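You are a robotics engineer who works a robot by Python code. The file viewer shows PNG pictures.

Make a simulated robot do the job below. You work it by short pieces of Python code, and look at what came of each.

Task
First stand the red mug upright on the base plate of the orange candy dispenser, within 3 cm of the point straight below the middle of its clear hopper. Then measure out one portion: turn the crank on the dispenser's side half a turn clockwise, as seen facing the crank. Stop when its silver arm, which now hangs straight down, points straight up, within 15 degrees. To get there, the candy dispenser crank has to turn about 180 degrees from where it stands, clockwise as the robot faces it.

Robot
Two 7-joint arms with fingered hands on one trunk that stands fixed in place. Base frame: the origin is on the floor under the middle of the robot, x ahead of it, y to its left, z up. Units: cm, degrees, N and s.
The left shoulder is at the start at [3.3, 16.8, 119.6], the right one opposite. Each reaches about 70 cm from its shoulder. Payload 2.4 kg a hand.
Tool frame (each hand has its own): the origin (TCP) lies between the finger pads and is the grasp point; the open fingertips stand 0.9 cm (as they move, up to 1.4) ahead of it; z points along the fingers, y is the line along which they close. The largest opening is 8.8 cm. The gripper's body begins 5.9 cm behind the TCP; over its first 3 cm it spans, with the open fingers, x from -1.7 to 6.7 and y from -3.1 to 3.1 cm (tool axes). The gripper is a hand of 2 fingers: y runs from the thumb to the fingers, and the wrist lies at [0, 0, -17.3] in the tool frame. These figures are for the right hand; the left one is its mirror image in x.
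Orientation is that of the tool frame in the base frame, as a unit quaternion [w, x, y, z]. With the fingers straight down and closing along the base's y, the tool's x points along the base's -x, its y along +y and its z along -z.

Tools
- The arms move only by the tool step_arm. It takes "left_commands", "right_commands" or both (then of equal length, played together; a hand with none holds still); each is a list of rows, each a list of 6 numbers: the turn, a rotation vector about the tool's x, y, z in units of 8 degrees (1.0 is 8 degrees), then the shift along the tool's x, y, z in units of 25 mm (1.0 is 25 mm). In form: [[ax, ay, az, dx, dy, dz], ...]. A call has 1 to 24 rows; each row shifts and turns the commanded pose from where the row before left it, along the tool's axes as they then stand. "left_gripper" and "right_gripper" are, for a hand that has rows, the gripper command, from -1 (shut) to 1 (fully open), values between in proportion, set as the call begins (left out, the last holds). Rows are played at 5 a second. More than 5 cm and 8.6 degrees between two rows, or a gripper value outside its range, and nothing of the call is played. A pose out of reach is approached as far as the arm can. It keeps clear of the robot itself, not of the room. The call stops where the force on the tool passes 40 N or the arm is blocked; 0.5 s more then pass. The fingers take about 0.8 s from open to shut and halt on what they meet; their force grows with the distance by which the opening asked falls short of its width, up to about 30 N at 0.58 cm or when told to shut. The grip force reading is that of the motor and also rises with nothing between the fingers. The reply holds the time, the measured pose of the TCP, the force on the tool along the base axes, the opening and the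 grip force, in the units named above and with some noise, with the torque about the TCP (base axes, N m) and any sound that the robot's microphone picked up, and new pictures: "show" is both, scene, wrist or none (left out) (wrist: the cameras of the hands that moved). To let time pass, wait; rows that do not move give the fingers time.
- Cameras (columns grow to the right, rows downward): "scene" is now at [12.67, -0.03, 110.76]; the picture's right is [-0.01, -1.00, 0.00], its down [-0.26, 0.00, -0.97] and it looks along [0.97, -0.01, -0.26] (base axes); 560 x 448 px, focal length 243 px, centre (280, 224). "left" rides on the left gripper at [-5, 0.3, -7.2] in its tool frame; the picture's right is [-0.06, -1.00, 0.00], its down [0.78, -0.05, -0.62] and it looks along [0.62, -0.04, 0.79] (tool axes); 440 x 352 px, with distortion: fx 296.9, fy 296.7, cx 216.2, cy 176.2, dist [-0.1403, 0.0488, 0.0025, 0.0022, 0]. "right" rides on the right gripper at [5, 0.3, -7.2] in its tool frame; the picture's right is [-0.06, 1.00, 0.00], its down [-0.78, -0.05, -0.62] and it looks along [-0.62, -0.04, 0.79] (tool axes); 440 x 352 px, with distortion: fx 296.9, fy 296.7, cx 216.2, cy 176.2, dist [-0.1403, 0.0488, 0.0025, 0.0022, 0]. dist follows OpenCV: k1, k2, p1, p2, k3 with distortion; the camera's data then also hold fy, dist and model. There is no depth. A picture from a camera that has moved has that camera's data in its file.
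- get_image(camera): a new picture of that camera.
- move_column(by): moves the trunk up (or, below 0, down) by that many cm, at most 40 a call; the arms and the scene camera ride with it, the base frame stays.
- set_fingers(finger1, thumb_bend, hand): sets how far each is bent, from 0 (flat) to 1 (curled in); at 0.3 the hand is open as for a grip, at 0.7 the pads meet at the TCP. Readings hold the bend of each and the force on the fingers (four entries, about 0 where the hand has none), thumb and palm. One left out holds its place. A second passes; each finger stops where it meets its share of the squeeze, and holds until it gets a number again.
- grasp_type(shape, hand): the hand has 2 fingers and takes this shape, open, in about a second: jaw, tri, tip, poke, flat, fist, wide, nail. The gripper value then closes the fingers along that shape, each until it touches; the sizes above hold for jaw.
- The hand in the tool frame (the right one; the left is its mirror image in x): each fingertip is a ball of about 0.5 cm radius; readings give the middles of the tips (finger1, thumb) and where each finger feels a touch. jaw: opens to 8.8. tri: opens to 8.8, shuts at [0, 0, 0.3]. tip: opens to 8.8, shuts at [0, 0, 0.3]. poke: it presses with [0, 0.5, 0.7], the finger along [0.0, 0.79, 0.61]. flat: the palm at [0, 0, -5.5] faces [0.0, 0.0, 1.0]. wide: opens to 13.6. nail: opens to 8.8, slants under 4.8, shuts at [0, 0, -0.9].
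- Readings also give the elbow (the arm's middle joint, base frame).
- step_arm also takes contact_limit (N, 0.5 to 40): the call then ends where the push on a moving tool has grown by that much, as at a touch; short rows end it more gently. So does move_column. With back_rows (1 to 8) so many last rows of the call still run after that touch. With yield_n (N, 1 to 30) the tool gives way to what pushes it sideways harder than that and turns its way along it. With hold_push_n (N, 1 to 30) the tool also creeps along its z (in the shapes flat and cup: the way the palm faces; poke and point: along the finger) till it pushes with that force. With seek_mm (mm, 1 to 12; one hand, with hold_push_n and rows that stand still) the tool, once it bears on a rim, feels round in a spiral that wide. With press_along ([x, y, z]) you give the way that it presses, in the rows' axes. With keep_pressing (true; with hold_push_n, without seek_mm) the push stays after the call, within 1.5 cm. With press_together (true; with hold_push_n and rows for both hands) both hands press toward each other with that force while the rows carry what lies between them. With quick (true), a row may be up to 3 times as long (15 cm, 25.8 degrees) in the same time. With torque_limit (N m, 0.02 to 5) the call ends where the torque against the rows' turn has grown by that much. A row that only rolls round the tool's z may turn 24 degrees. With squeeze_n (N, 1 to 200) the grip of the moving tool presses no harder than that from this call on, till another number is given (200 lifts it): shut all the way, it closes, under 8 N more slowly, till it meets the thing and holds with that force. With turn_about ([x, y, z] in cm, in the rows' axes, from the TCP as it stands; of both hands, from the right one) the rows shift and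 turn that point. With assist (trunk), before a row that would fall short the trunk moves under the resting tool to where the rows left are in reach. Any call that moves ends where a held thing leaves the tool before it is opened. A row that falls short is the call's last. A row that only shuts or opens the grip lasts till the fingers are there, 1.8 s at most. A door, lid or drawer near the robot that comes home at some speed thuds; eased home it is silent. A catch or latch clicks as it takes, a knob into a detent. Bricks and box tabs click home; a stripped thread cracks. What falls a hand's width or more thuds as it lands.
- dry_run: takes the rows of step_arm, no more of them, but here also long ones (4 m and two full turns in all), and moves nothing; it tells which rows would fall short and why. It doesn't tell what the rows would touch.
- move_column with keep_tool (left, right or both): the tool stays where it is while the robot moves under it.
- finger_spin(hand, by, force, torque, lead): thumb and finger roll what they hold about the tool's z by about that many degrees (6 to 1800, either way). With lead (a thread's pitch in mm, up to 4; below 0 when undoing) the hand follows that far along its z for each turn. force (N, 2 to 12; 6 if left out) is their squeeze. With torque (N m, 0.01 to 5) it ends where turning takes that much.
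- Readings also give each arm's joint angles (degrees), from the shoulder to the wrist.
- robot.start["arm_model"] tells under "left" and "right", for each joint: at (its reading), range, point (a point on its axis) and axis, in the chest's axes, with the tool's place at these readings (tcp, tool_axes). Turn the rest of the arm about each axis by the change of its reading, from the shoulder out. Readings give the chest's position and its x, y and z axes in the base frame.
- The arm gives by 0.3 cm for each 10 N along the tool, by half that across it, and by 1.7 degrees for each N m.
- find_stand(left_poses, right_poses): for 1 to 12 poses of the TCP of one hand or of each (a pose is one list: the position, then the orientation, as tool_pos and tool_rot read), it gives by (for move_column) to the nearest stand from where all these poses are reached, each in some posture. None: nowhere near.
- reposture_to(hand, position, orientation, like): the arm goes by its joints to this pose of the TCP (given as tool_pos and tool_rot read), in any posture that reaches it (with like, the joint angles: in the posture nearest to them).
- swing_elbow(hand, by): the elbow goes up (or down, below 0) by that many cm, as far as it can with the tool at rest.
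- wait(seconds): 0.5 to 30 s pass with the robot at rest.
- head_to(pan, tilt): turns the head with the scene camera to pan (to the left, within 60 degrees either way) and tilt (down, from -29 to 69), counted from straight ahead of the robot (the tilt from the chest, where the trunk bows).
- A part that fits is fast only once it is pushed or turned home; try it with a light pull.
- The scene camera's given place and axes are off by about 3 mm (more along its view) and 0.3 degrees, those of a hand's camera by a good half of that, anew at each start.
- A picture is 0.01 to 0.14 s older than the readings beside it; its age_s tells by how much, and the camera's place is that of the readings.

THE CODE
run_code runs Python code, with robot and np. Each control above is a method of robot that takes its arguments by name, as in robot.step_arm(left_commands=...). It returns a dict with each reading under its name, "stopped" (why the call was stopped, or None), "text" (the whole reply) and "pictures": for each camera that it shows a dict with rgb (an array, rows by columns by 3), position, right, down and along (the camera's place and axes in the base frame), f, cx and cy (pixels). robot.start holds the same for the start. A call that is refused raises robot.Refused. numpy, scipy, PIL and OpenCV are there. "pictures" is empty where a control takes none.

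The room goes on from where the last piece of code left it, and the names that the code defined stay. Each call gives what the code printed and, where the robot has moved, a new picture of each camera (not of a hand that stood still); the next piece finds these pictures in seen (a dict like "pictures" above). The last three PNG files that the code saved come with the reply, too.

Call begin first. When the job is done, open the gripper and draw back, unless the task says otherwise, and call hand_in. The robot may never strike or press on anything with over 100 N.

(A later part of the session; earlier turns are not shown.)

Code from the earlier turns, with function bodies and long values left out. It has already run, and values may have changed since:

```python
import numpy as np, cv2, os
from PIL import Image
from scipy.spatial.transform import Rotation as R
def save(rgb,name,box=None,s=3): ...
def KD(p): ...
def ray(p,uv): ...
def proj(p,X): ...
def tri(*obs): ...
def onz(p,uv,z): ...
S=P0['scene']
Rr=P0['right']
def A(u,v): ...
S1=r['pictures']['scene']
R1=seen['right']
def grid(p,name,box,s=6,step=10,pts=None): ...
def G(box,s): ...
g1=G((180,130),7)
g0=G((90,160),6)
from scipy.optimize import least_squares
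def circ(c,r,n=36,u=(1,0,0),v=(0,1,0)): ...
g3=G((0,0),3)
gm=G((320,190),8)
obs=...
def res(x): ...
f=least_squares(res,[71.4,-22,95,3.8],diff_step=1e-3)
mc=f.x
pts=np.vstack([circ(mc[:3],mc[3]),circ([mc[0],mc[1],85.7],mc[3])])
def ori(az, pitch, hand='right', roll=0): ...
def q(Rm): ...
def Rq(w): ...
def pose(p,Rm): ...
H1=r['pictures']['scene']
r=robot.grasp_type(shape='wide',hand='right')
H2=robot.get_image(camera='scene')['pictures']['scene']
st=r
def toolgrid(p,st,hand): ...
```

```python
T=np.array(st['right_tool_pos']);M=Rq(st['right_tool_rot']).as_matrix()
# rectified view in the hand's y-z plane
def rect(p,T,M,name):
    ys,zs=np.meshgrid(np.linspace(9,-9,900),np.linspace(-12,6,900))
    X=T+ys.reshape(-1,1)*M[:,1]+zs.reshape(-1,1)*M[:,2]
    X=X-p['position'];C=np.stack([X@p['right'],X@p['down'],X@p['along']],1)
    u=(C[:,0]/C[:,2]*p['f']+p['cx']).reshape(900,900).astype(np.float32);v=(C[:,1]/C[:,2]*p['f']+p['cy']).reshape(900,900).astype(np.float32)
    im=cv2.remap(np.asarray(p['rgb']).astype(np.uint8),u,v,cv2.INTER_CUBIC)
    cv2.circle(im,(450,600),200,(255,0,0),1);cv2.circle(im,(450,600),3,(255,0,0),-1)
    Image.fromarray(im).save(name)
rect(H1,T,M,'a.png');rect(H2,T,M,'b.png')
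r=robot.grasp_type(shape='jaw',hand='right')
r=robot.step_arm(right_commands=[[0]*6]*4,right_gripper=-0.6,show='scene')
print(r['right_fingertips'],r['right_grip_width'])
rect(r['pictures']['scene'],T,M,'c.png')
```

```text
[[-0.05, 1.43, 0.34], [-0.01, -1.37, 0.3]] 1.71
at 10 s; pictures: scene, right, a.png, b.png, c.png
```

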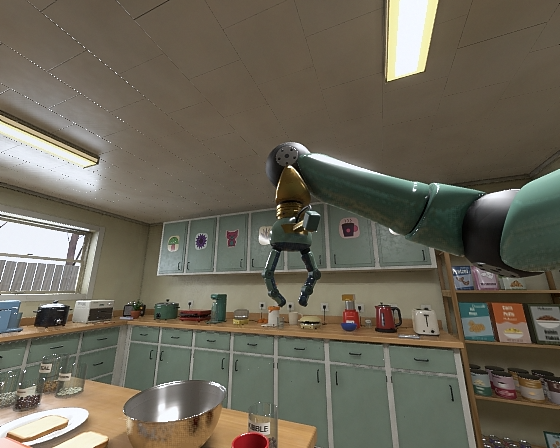

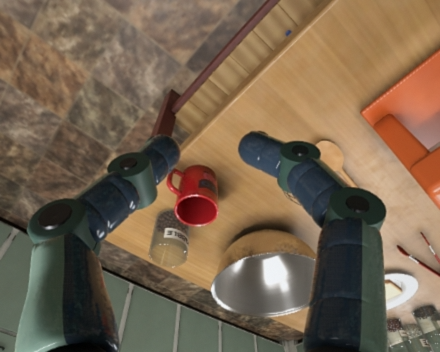

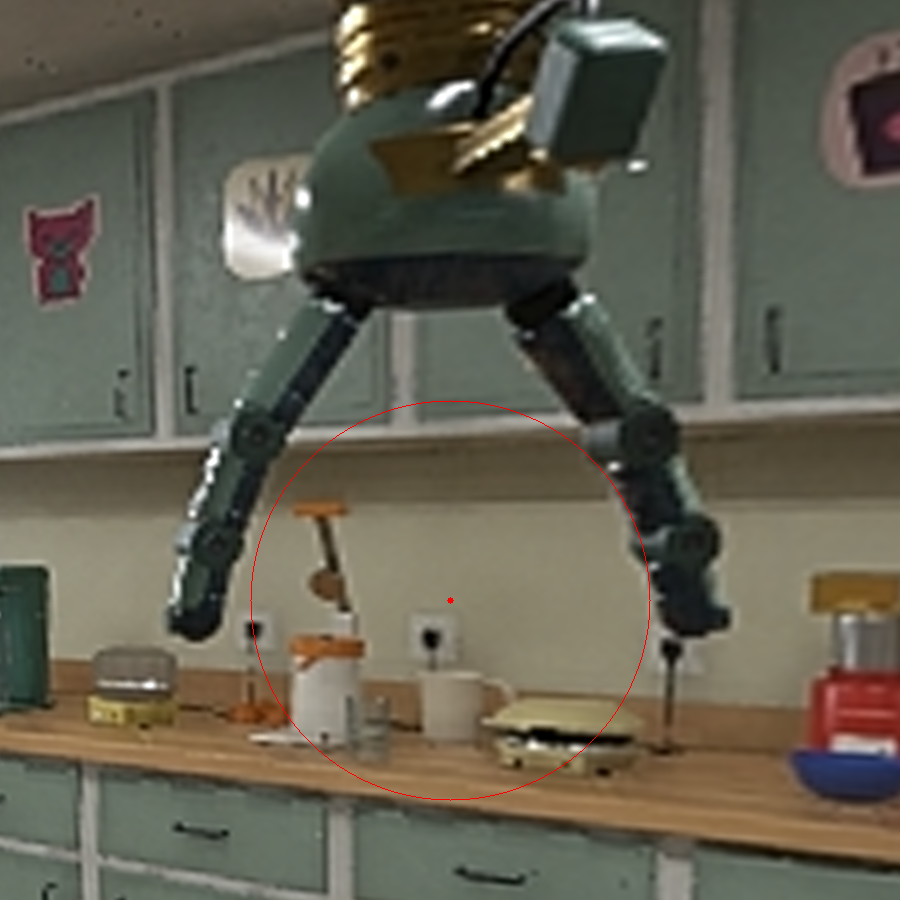

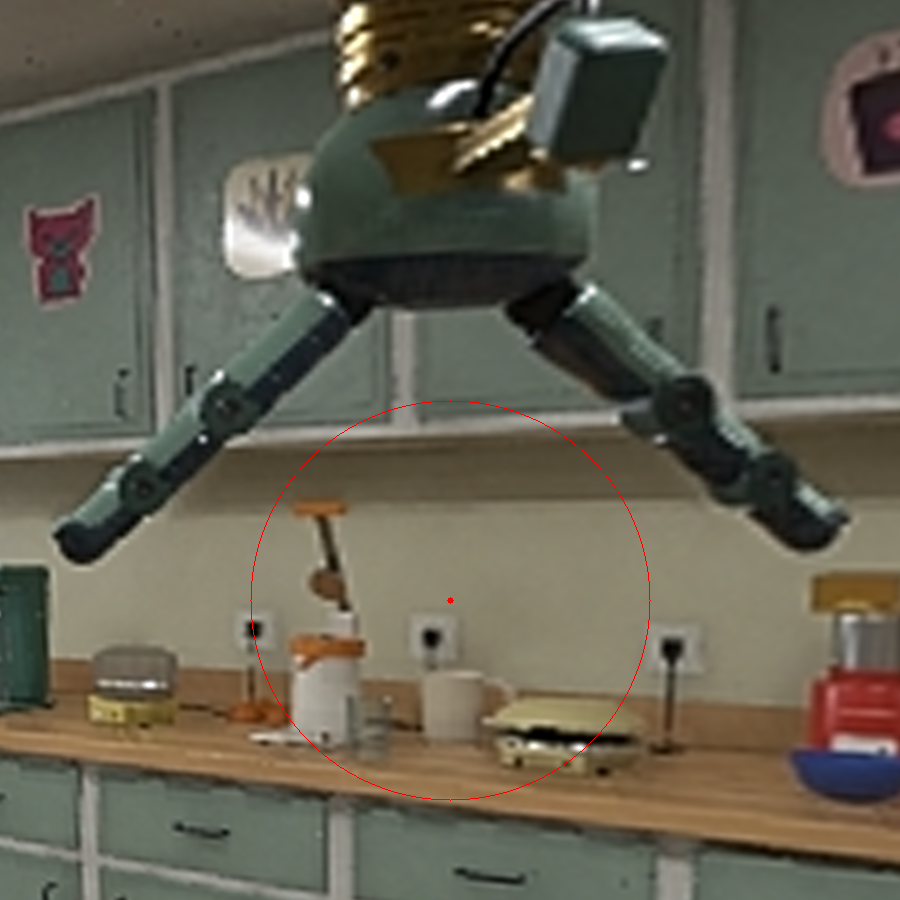

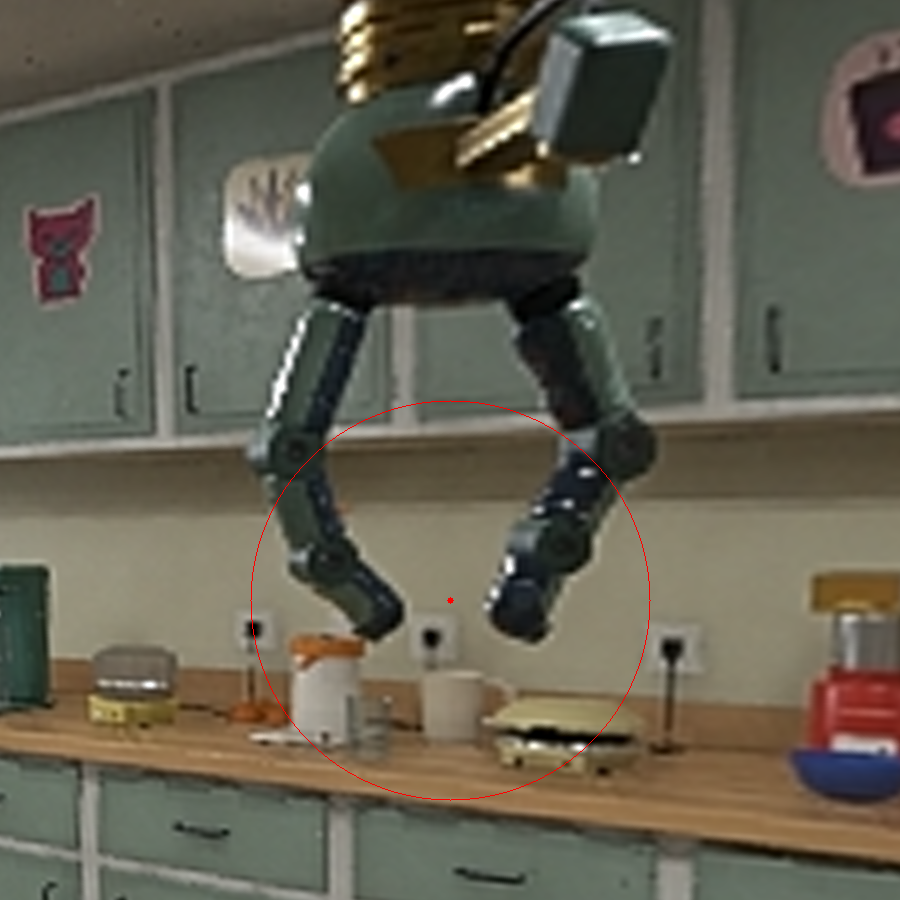

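```python
ST=dict(r)
def upd(r):
    global ST
    if 'left_tool_pos' in r: ST=dict(r)
    return r
def cur(h): return np.array(ST[h+'_tool_pos'],float),Rq(ST[h+'_tool_rot'])
from scipy.spatial.transform import Slerp
def mkrows(h,wps,ds=2.5,da=7.5,start=None):
    p,Q=start or cur(h);rows=[]
    for p1,Q1 in wps:
        p1=np.array(p1,float);Q1=Q if Q1 is None else Q1
        rv=(Q.inv()*Q1).as_rotvec()
        n=max(1,int(np.ceil(max(np.linalg.norm(p1-p)/ds,np.degrees(np.linalg.norm(rv))/da)-1e-6)))
        dp=(p1-p)/n
        for i in range(n):
            rows.append([float(v) for v in np.r_[np.degrees(rv/n)/8,Q.inv().apply(dp)/2.5]])
            Q=Q*R.from_rotvec(rv/n)
        p=p1
    return rows
def rep(h,r=None):
    r=r or ST
    M=Rq(r[h+'_tool_rot']).as_matrix();z=M[:,2]
    print(h,'pos',np.array(r[h+'_tool_pos']),'az %.1f pitch %.1f'%(np.degrees(np.arctan2(z[1],z[0])),-np.degrees(np.arcsin(z[2]))),'x',M[:,0],'F',r[h+'_contact_force'],'T',r[h+'_wrist_torque'],'w',r[h+'_grip_width'],'gf',r[h+'_grasp_force'])
    print('   J',r[h+'_joint angles'],'elbow',r[h+'_elbow'],'chest',r['chest position'],'stopped',r.get('stopped'))
def dry(h,wps,**k):
    rows=mkrows(h,wps,**k)
    if len(rows)>24:
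        f=len(rows)/20;rows=mkrows(h,wps,ds=k.get('ds',2.5)*f,da=k.get('da',7.5)*f)
    r=robot.dry_run(**{h+'_commands':rows});print('dry',h,len(rows),r['text'][:700]);return r
def go(h,wps,grip=None,ds=2.5,da=7.5,hold=0,quiet=False,**k):
    rows=mkrows(h,wps,ds,da)+[[0.]*6]*hold
    while rows:
        a=dict(k);a[h+'_commands']=rows[:24];rows=rows[24:]
        if grip is not None:a[h+'_gripper']=grip
        r=upd(robot.step_arm(**a))
        if r['stopped']:break
    if not quiet: rep(h)
    extra=[l for l in r['text'].split('\n') if not l.startswith(('left_','right_','time','trunk tr','chest','head pan'))]
    if extra: print(extra)
    return r
pL,QL=cur('left')
dry('left',[([33,32,126],ori(0,90,'left')),([36,36,130],ori(-20,30,'left'))])
pR,QR=cur('right')
dry('right',[([42,-22,126],ori(90,90)),([44,-22,126],ori(15,80)),([52,-26,126],ori(15,25))])
dry('right',[([42,-22,126],ori(-90,90)),([44,-22,126],ori(-15,80)),([52,-26,126],ori(15,25))])
```

```text
dry left 14 every row is in reach
left fingertips at the last pose, as now bent (base frame): [[37.6, 40.5, 130.0], [34.3, 31.2, 130.0]]
dry right 20 every row is in reach
right fingertips at the last pose, as now bent (base frame): [[52.7, -27.3, 126.0], [52.0, -24.6, 126.0]]
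dry right 21 right hand would fall short: row 12, 13, 14, 15, 16, 17, 18, 19, 20, 21 (row 12: joint 7 at its end (1 is at the shoulder); short by 0.2 cm and 9.0 degrees; another posture of the arm reaches the last pose; with assist the robot looks for a place from which the rows are in reach)
right fingertips at the last pose, as now bent (base frame): [[52.7, -27.2, 126.0], [52.0, -24.5, 126.0]]
at 10 s; pictures: scene
```

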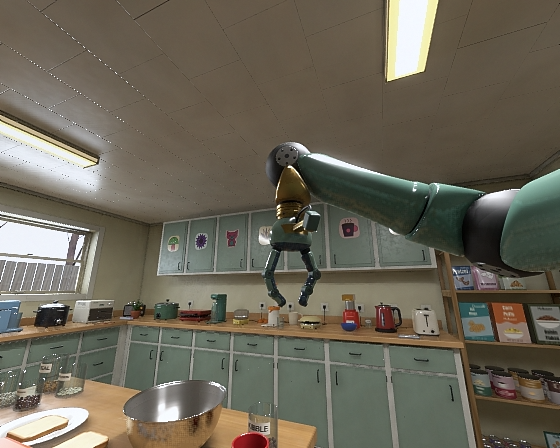

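```python
go('left',[([33,32,126],ori(0,90,'left')),([36,36,130],ori(-20,30,'left'))])
go('right',[([42,-22,126],ori(90,90)),([44,-22,126],ori(15,80)),([52,-28,126],ori(20,25))],grip=1)
r=upd(robot.head_to(pan=0,tilt=25))
```

```text
left pos [ 35.63  36.07 130.18] az -19.9 pitch 30.0 x [-0.47  0.17 -0.87] F [0.1, -0.2, -0.1] T [0.01, -0.04, -0.02] w 8.8 gf 0.0
   J [90.4, 106.7, -72.4, 117.8, 107.7, -45.3, 79.5] elbow [-2.88, 43.49, 132.09] chest [0.87, 0.12, 131.24] stopped None
["left joints allow a turn about the tool's z of: [250.0, -90.0]"]
right pos [ 52.04 -28.09 126.03] az 20.2 pitch 24.7 x [0.39 0.15 0.91] F [0.9, 0.5, -0.8] T [0.03, 0.01, 0.04] w 8.8 gf 0.0
   J [84.7, 72.1, -79.3, 98.0, 78.7, -30.0, 100.7] elbow [13.09, -41.44, 131.02] chest [0.77, -0.1, 132.12] stopped None
["right joints allow a turn about the tool's z of: [70.0, -270.0]"]
at 23 s; pictures: scene, right, left
```

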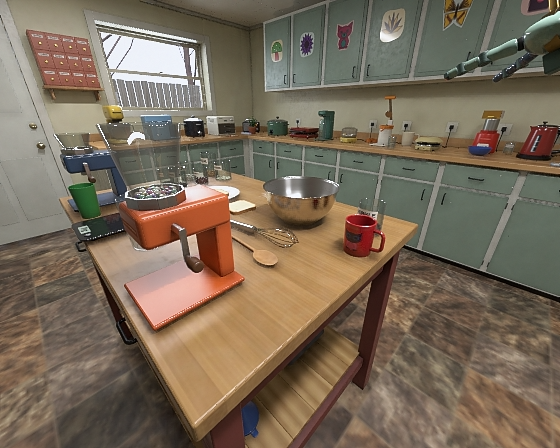

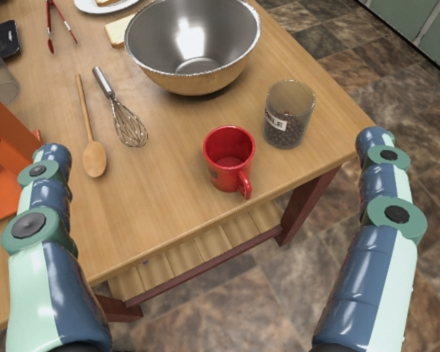

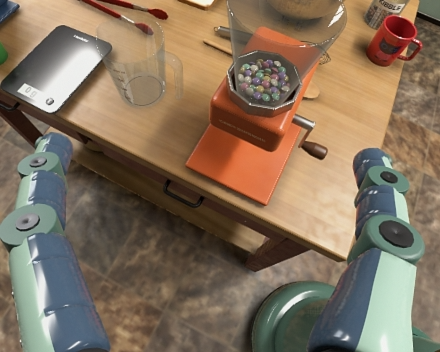

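```python
L2=seen['left'];R2=seen['right'];S2=seen['scene']
r=upd(robot.move_column(by=-14));rep('left');rep('right')
L3=robot.get_image(camera='left')['pictures']['left']
r=upd(robot.move_column(by=-13));rep('left');rep('right')
print(r['chest axes'])
```

```text
left pos [ 35.68  36.04 116.29] az -19.9 pitch 29.5 x [-0.46  0.17 -0.87] F [-0.8, 0.1, -0.4] T [0.0, -0.03, -0.03] w 8.8 gf 0.1
   J [69.1, 113.3, -57.1, 119.7, 118.9, -35.0, 72.0] elbow [-4.08, 42.23, 122.56] chest [1.74, -0.01, 117.65] stopped None
right pos [ 52.03 -27.84 112.19] az 20.2 pitch 24.8 x [0.39 0.15 0.91] F [0.7, -0.7, -0.8] T [-0.04, 0.0, 0.0] w 8.8 gf 0.0
   J [57.6, 68.3, -40.2, 100.9, 72.9, -42.6, 97.3] elbow [14.4, -41.41, 112.28] chest [1.74, -0.01, 117.65] stopped None
left pos [ 35.72  35.89 103.21] az -19.8 pitch 29.7 x [-0.47  0.17 -0.87] F [0.4, 0.5, 0.9] T [0.01, 0.02, 0.0] w 8.8 gf 0.2
   J [70.7, 118.5, -56.7, 122.3, 125.2, -32.8, 67.1] elbow [-3.78, 41.48, 110.79] chest [3.36, -0.02, 104.75] stopped None
right pos [ 51.88 -27.86  99.2 ] az 20.2 pitch 24.8 x [0.39 0.15 0.91] F [0.5, 0.2, -0.3] T [0.0, -0.01, -0.02] w 8.8 gf 0.1
   J [44.9, 62.0, -16.4, 105.5, 68.3, -53.0, 94.5] elbow [15.64, -40.39, 95.38] chest [3.36, -0.02, 104.75] stopped None
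[[0.9913, 0.0, -0.1317], [0.0, 1.0, -0.0002], [0.1317, 0.0002, 0.9913]]
at 27 s; pictures: scene, right, left
```

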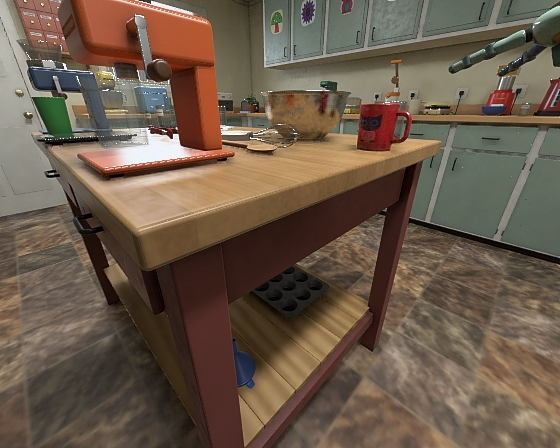

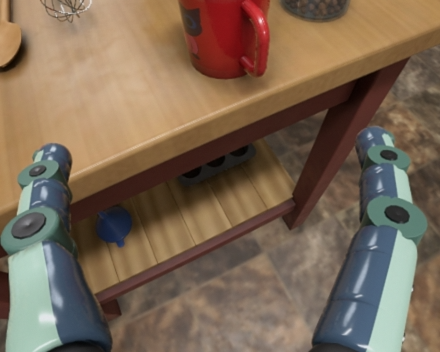

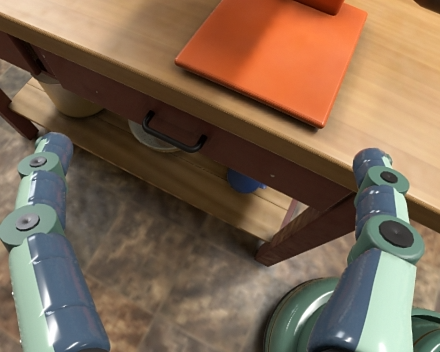

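```python
L4=seen['left'];R4=seen['right']
r=upd(robot.head_to(pan=20,tilt=-8));S4=r['pictures']['scene'];print(S4['position'])
grid(S4,'a.png',(160,100,360,300),5,10)
grid(L2,'b.png',(170,0,350,210),5,10)
grid(L3,'c.png',(140,0,380,190),5,10)
```

```text
[12.08  3.11 98.12]
at 28 s; pictures: scene, a.png, b.png, c.png
```

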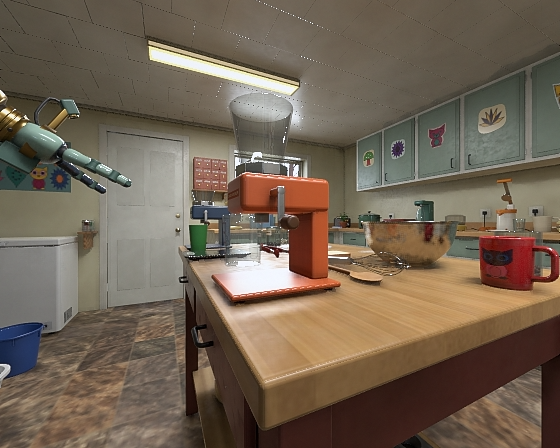

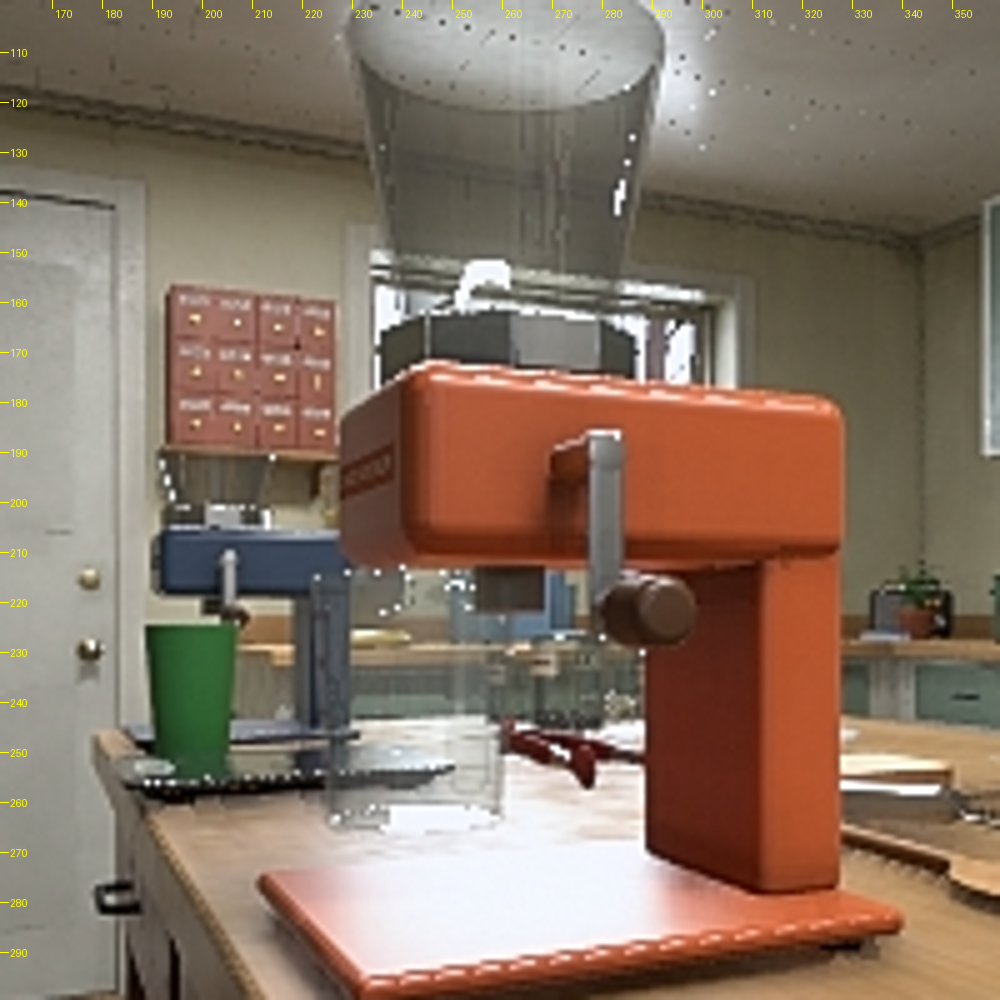

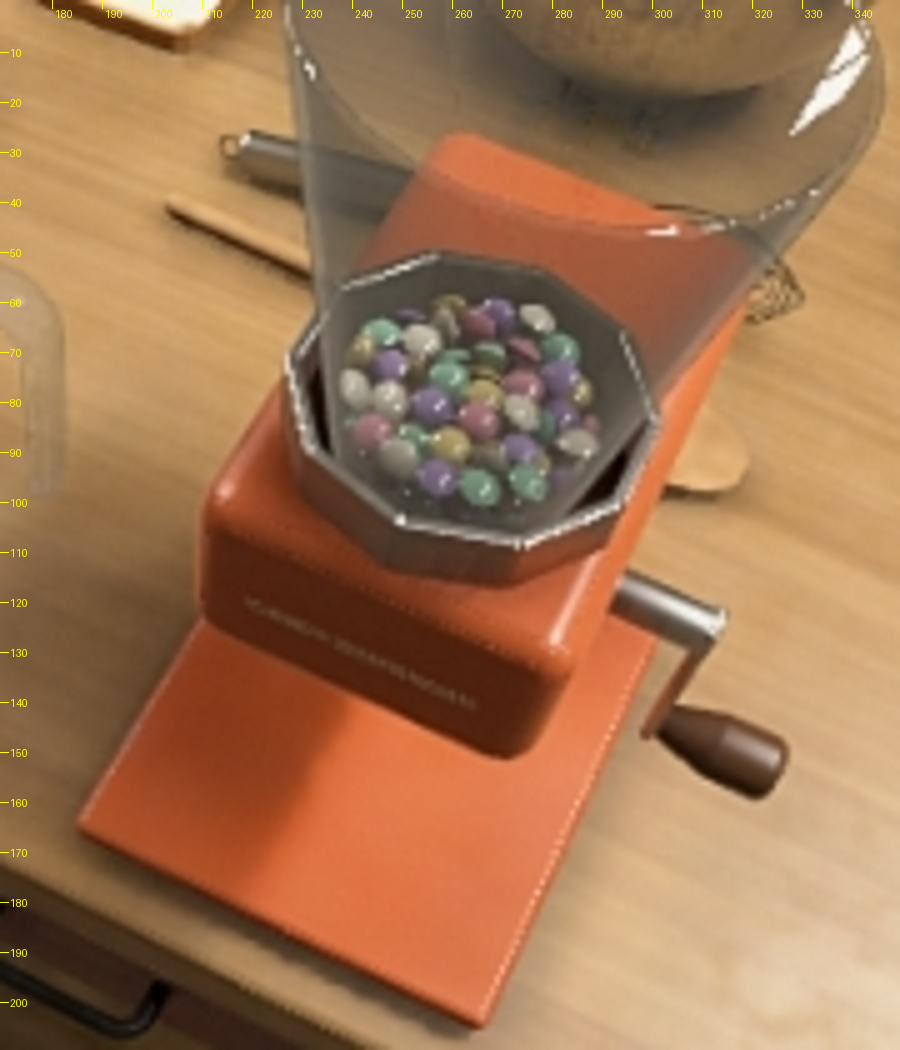

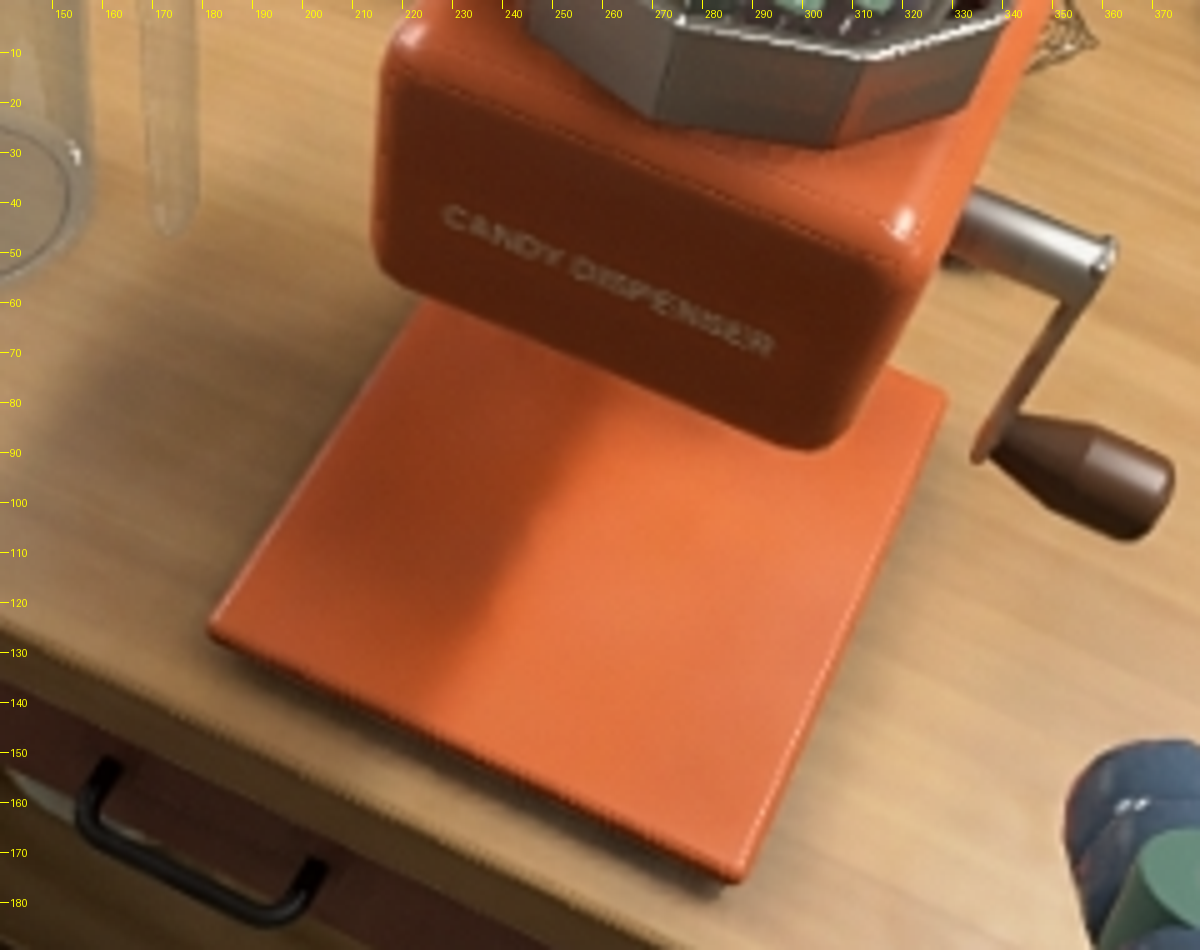

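```python
g4=G((160,100),5);gl2=G((170,0),5);gl3=G((140,0),5)
ea=np.array([1,1,0])/2**.5;eb=np.array([1,-1,0])/2**.5;ez=np.array([0,0,1.])
def ab(X): return np.array([X@ea,X@eb,X[2]])
def W(a,b,z): return a*ea+b*eb+z*ez
def show(n,*o):
    X,e=tri(*o);print(n,X,'ab',ab(X),e);return X
pfl=show('fl',(S,g0(69,768)),(S1,g1(149,770)),(S4,g4(260,878)),(L2,gl2(79,822)),(L3,gl3(209,629)),(L4,(176,61.5)))
pfn=show('fn',(S,g0(230,1003)),(S1,g1(314,1052)),(S4,g4(364,985)),(L2,gl2(484,1022)),(L3,gl3(739,878)),(L4,(323,125)))
pbn=show('bn',(S,g0(890,730)),(S1,g1(886,848)),(S4,g4(902,915)),(L2,gl2(659,633)),(L3,gl3(947,397)),(R1,g3(1086,337)))
show('knob end',(S,g0(574,540)),(S1,g1(623,712)),(S4,g4(665,611)),(L2,gl2(774,770)),(L3,gl3(1155,502)))
show('knob root',(L2,gl2(660,720)),(L3,gl3(1000,432)),(S4,g4(607,605)),(S,g0(503,508)))
show('shaft end',(L2,gl2(716,630)),(L3,gl3(1097,272)),(S4,g4(607,450)),(S,g0(482,305)))
show('ring',(L2,gl2(472,398)),(S1,g1(394,182)),(S,g0(325,80)),(S4,g4(508,322)))
hc=tri((L2,gl2(472,398)),(S1,g1(394,182)),(S,g0(325,80)),(S4,g4(508,322)))[0]
def atdist(p,uv,X):
    o,d=ray(p,uv);t=((X-o)[:2]@d[:2])/(d[:2]@d[:2]);return o+t*d
print('spout',atdist(S4,g4(475,611),hc),atdist(S4,g4(544,611),hc),'head',atdist(S4,g4(430,566),W(49.5,18.5,0)),'top',atdist(S4,g4(505,35),hc))
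print('knob',atdist(S4,g4(660,575),W(42,22.7,0)),atdist(S4,g4(660,647),W(42,22.7,0)))
grid(S4,'a.png',(460,220,560,300),10,10)
grid(R4,'b.png',(160,0,300,100),7,10)
grid(R2,'c.png',(190,110,280,210),9,10)
```

```text
fl [54.63 33.46 87.5 ] ab [62.29 14.97 87.5 ] [0.4, 0.26, 0.28, 0.57, 0.23, 0.28]
fn [43.16 21.7  87.51] ab [45.86 15.17 87.51] [0.22, 0.13, 0.19, 0.33, 0.1, 0.16]
bn [56.9   8.   87.26] ab [45.89 34.58 87.26] [0.18, 0.26, 0.16, 0.15, 0.28, 0.4]
knob end [45.68 13.34 98.38] ab [41.73 22.87 98.38] [0.16, 0.15, 0.12, 0.3, 0.12]
knob root [48.32 16.1  98.45] ab [45.55 22.78 98.45] [0.22, 0.1, 0.12, 0.34]
shaft end [ 48.45  16.13 103.52] ab [ 45.66  22.86 103.52] [0.27, 0.03, 0.11, 0.15]
ring [ 53.97  22.23 108.83] ab [ 53.88  22.44 108.83] [0.22, 0.33, 0.24, 0.45]
spout [53.44 23.3  98.4 ] [54.51 20.94 98.39] head [47.91 22.25 99.85] top [ 53.95  22.28 120.08]
knob [45.76 13.62 99.37] [45.76 13.62 97.29]
at 28 s; pictures: a.png, b.png, c.png
```

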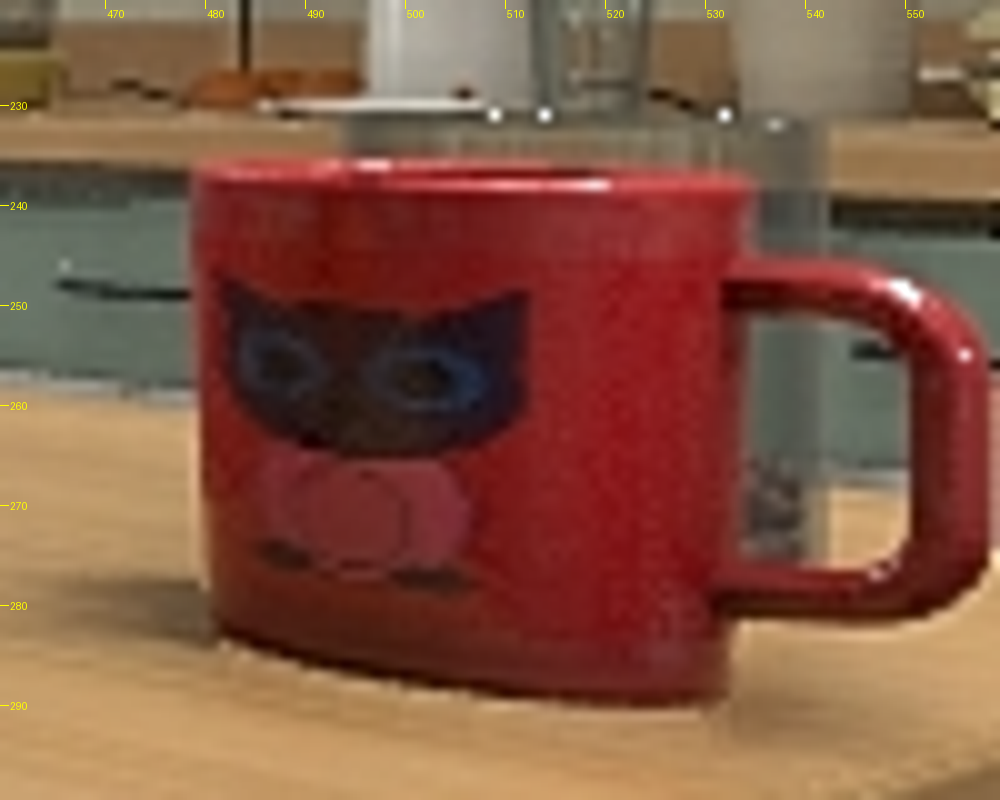

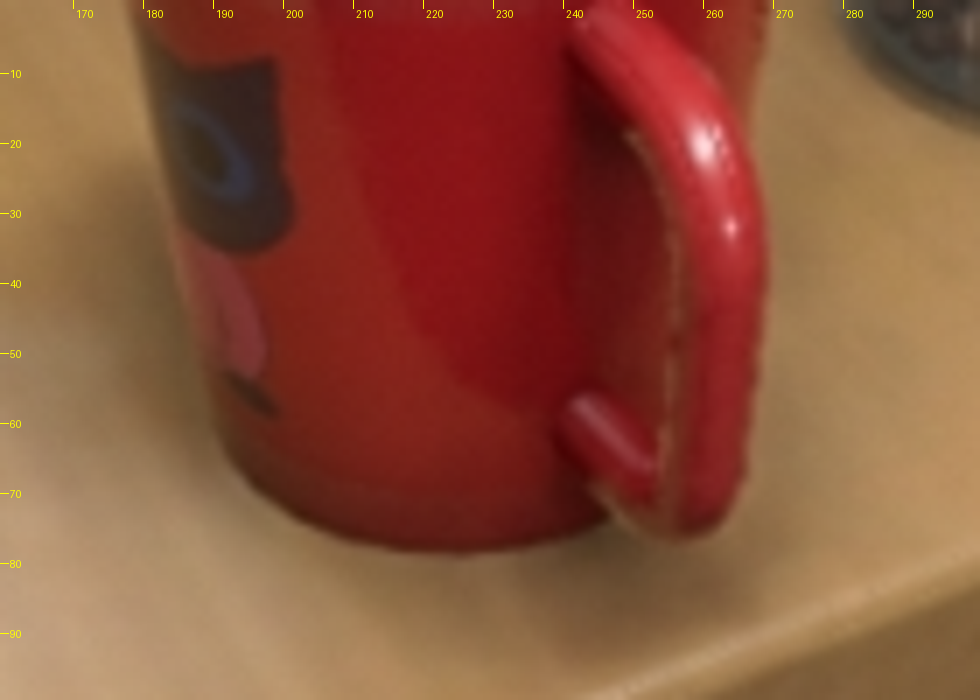

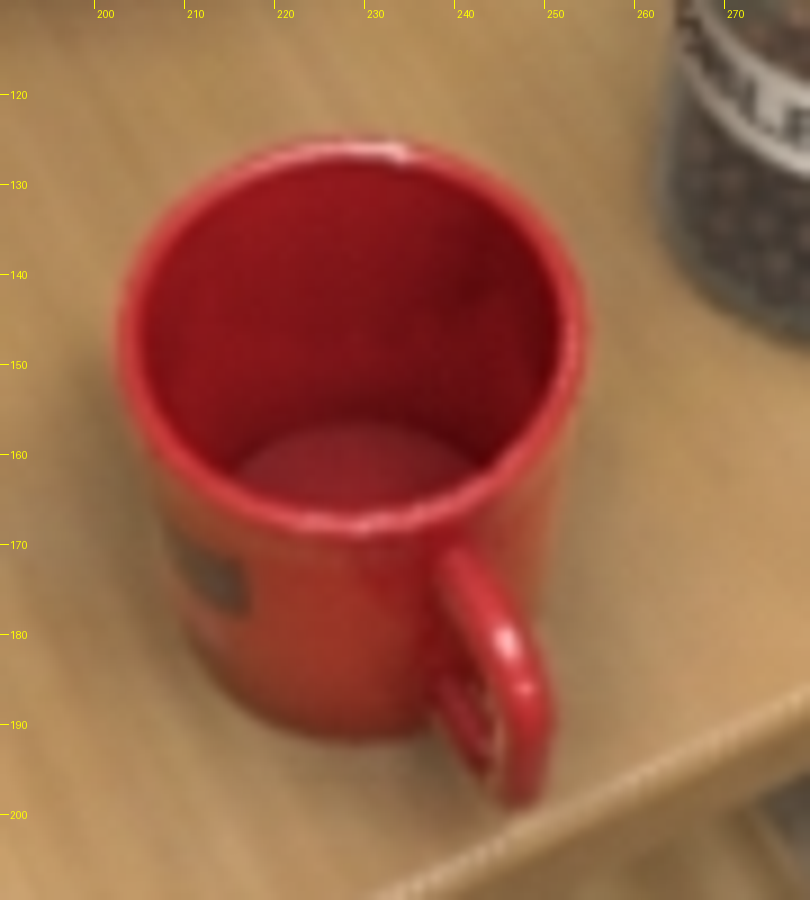

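```python
gs=G((460,220),10);gr4=G((160,0),7);gr2=G((190,110),9)
obs=[(R1,[g3(523,628),g3(655,631),g3(589,677),g3(588,582)]),(R2,[gr2(117,335),gr2(592,335),gr2(355,135),gr2(355,535)]),(S4,[gs(190,178),gs(755,190)]),(S,[gm(232,268),gm(503,290),gm(360,240),gm(380,316)])]
f=least_squares(res,[71.4,-22,95,3.9],diff_step=1e-3);print(f.x,f.fun);mc=f.x
hb=show('bar mid',(S4,gs(950,460)),(R4,gr4(715,350)),(R2,gr2(525,750)),(S,gm(565,455)),(R1,g3(508,535)))
print(np.degrees(np.arctan2(*(hb-mc[:3])[[1,0]])),np.linalg.norm((hb-mc[:3])[:2]))
print('bottom',atdist(S4,gs(600,708),mc[:3]-[3.4,0,0]),onz(R4,gr4(460,553),85.9))
for az in (15,25,35,43):
  for pit in (0,10):
    print(az,pit);dry('right',[([58,-29,93],ori(az,pit)),([66.7,-26.4,91],ori(az,pit))])
```

```text
[ 70.99 -21.81  95.19   4.04] [1.51 2.44 0.77 0.51 0.4  0.63 0.24 0.53 1.1  0.28 1.13 1.31 1.04 0.35]
bar mid [ 66.39 -26.39  91.08] ab [28.28 65.61 91.08] [0.17, 0.23, 0.25, 0.23, 0.45]
-135.10550416690074 6.4910728924872965
bottom [ 67.44 -22.14  86.12] [ 67.92 -22.85  85.9 ]
15 0
dry right 8 every row is in reach
right fingertips at the last pose, as now bent (base frame): [[68.5, -31.1, 91.0], [65.8, -21.4, 91.0]]
15 10
dry right 8 every row is in reach
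right fingertips at the last pose, as now bent (base frame): [[68.4, -31.1, 91.0], [65.8, -21.5, 91.0]]
25 0
dry right 8 every row is in reach
right fingertips at the last pose, as now bent (base frame): [[69.3, -30.7, 91.0], [64.9, -21.7, 91.0]]
25 10
dry right 8 every row is in reach
right fingertips at the last pose, as now bent (base frame): [[69.2, -30.7, 91.0], [64.9, -21.7, 91.0]]
35 0
dry right 8 right hand would fall short: row 8 (row 8: the arm is stretched; short by 0.6 cm and 0.0 degrees; the last pose is in reach with the trunk moved by -15.0 cm; with assist the robot looks for a place from which the rows are in reach)
right fingertips at the last pose, as now bent (base frame): [[70.0, -30.2, 91.0], [64.1, -22.1, 91.0]]
35 10
dry right 8 every row is in reach
right fingertips at the last pose, as now bent (base frame): [[70.0, -30.2, 90.9], [64.2, -22.1, 91.0]]
43 0
dry right 9 right hand would fall short: row 8, 9 (row 8: the arm is stretched; short by 1.0 cm and 0.0 degrees; the last pose is in reach with the trunk moved by -10.0 cm; with assist the robot looks for a place from which the rows are in reach)
right fingertips at the last pose, as now bent (base frame): [[70.5, -29.7, 91.0], [63.6, -22.5, 91.0]]
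43 10
dry right 8 right hand would fall short: row 7, 8 (row 7: the arm is stretched; short by 0.4 cm and 0.0 degrees; the last pose is in reach with the trunk moved by -10.0 cm; with assist the robot looks for a place from which the rows are in reach)
right fingertips at the last pose, as now bent (base frame): [[70.5, -29.7, 90.9], [63.6, -22.5, 91.0]]
at 28 s; pictures: scene
```

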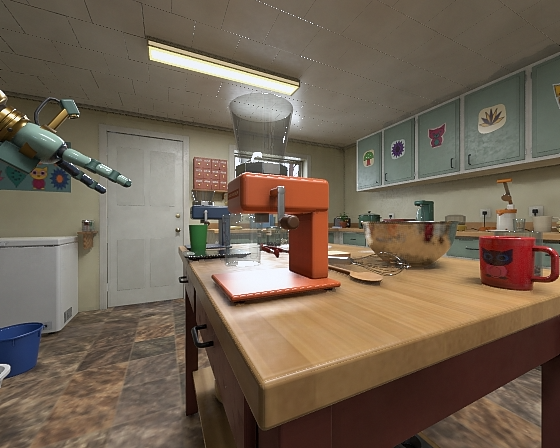

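```python
def trailer(path,L=8.2):
    p=np.array(path[0],float);t=p+np.array([L,0])
    for nx in path[1:]:
        nx=np.array(nx,float);p0=p.copy()
        for s in np.linspace(0,1,200):
            p=p0+(nx-p0)*s;d=(t-p)/np.linalg.norm(t-p);t=p+L*d
        c=p+6.5*d;h=W(-d[0],-d[1],0)
        print('bar',p,'xy',W(*p,0)[:2],'centre',c,'xy',W(*c,0)[:2],'handle az %.0f'%(np.degrees(np.arctan2(h[1],h[0]))%360))
trailer([(28.3,65.6),(30.5,62),(33.5,57),(36,51),(37.5,44),(37,37),(35,31),(33,27)])
dry('right',[(W(29.3,65.6,90),ori(28,10)),(W(33.5,57,90),ori(10,12)),(W(36,51,90),ori(0,12)),(W(37.5,44,90),ori(0,12)),(W(37,37,90),ori(5,12)),(W(34,27,90),ori(15,15)),(W(30,25,91),ori(20,15))])
Qa=ori(30,10);za=Qa.as_matrix()[:,2]
bar=np.array([66.4,-26.4,90.2])
go('right',[(bar-6*za+[0,0,1],Qa)],grip=0.0)
r=upd(robot.head_to(pan=-20,tilt=0))
```

```text
bar [30.5 62. ] xy [ 65.41 -22.27] centre [36.25 65.03] xy [ 71.62 -20.35] handle az 197
bar [33.5 57. ] xy [ 63.99 -16.62] centre [36.14 62.94] xy [ 70.06 -18.95] handle az 159
bar [36. 51.] xy [ 61.52 -10.61] centre [35.94 57.5 ] xy [ 66.07 -15.25] handle az 134
bar [37.5 44. ] xy [57.63 -4.6 ] centre [36.68 50.45] xy [61.61 -9.74] handle az 128
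bar [37. 37.] xy [52.33  0.  ] centre [36.91 43.5 ] xy [56.86 -4.66] handle az 134
bar [35. 31.] xy [46.67  2.83] centre [36.07 37.41] xy [51.96 -0.95] handle az 144
bar [33. 27.] xy [42.43  4.24] centre [34.86 33.23] xy [48.14  1.15] handle az 152
dry right 22 every row is in reach
right fingertips at the last pose, as now bent (base frame): [[41.0, -1.0, 91.0], [37.5, 8.4, 91.0]]
right pos [ 61.45 -29.33  92.14] az 30.1 pitch 9.9 x [0.15 0.08 0.99] F [0.0, -0.4, 0.9] T [-0.02, 0.01, 0.01] w 4.41 gf 0.0
   J [51.5, 38.8, -13.8, 63.1, 97.2, -44.1, 33.2] elbow [22.31, -33.04, 90.89] chest [3.58, 0.12, 104.6] stopped None
["right joints allow a turn about the tool's z of: [140.0, -200.0]"]
at 31 s; pictures: scene, right
```

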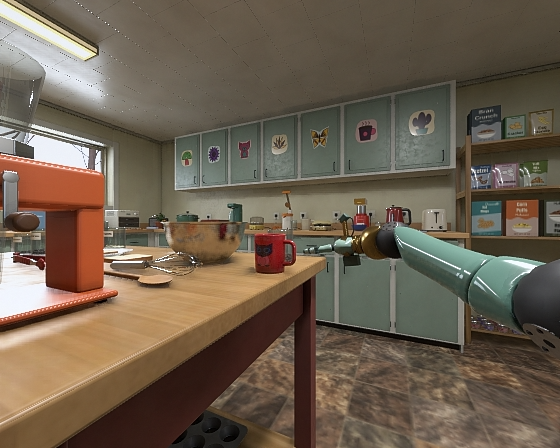

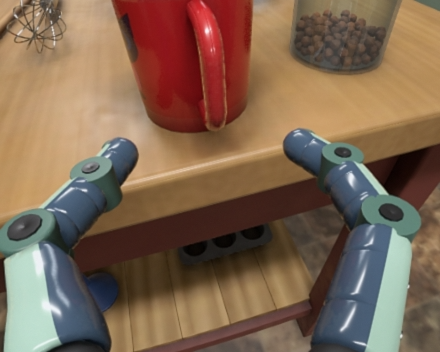

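```python
R5=seen['right'];S5=seen['scene']
pts=np.vstack([circ([71,-21.8,85.95],3.9),[[66.4,-26.4,z] for z in np.arange(88,94,.5)]])
grid(R5,'a.png',(90,0,330,180),5,10,pts)
grid(S5,'b.png',(240,200,380,290),7,10,pts)
```

```text
at 31 s; pictures: a.png, b.png
```

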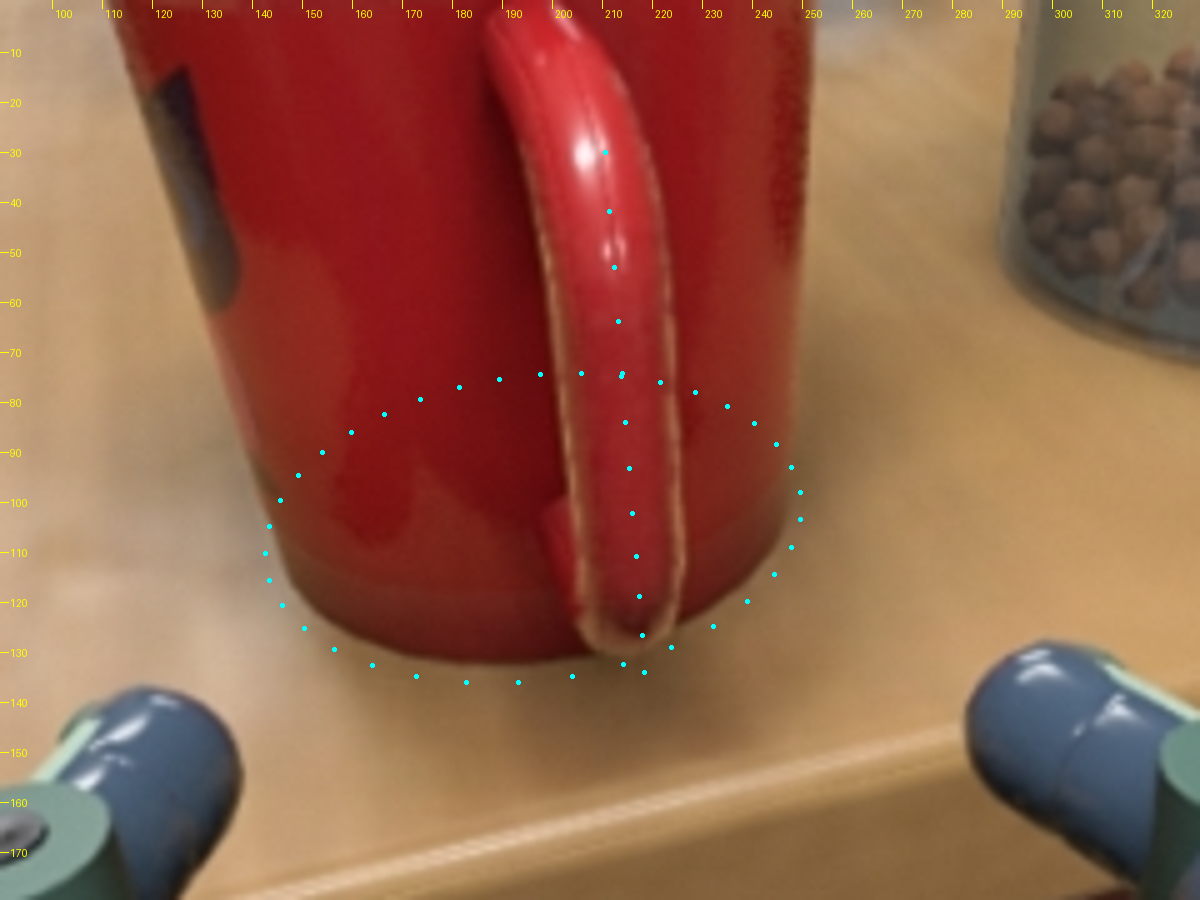

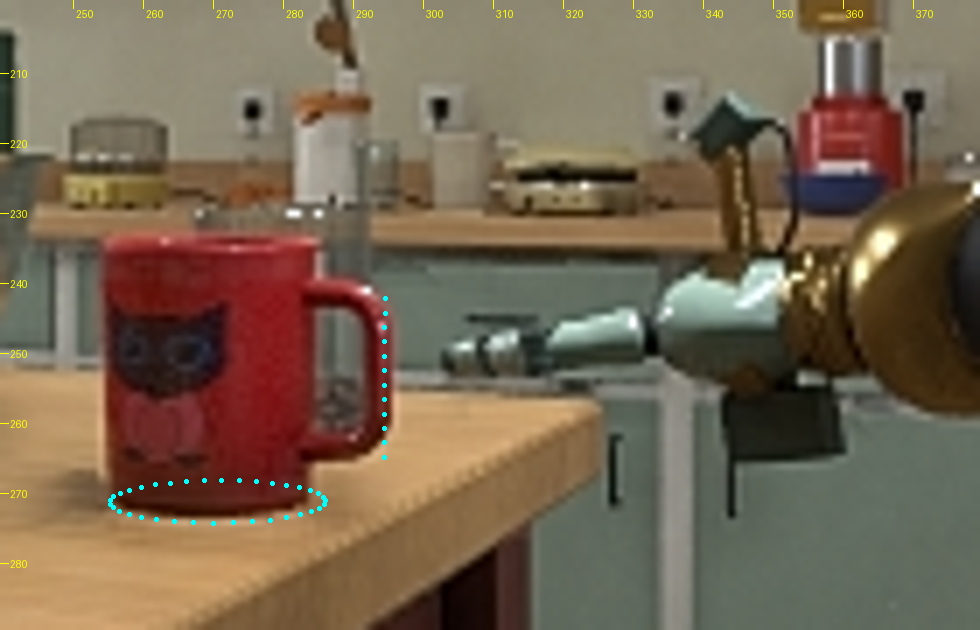

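```python
r=upd(robot.head_to(pan=55,tilt=-10));S6=r['pictures']['scene']
grid(S6,'a.png',(130,90,350,260),5,10)
grid(S4,'b.png',(0,80,150,220),6,10)
r=upd(robot.head_to(pan=-20,tilt=0))
```

```text
at 35 s; pictures: scene, a.png, b.png
```

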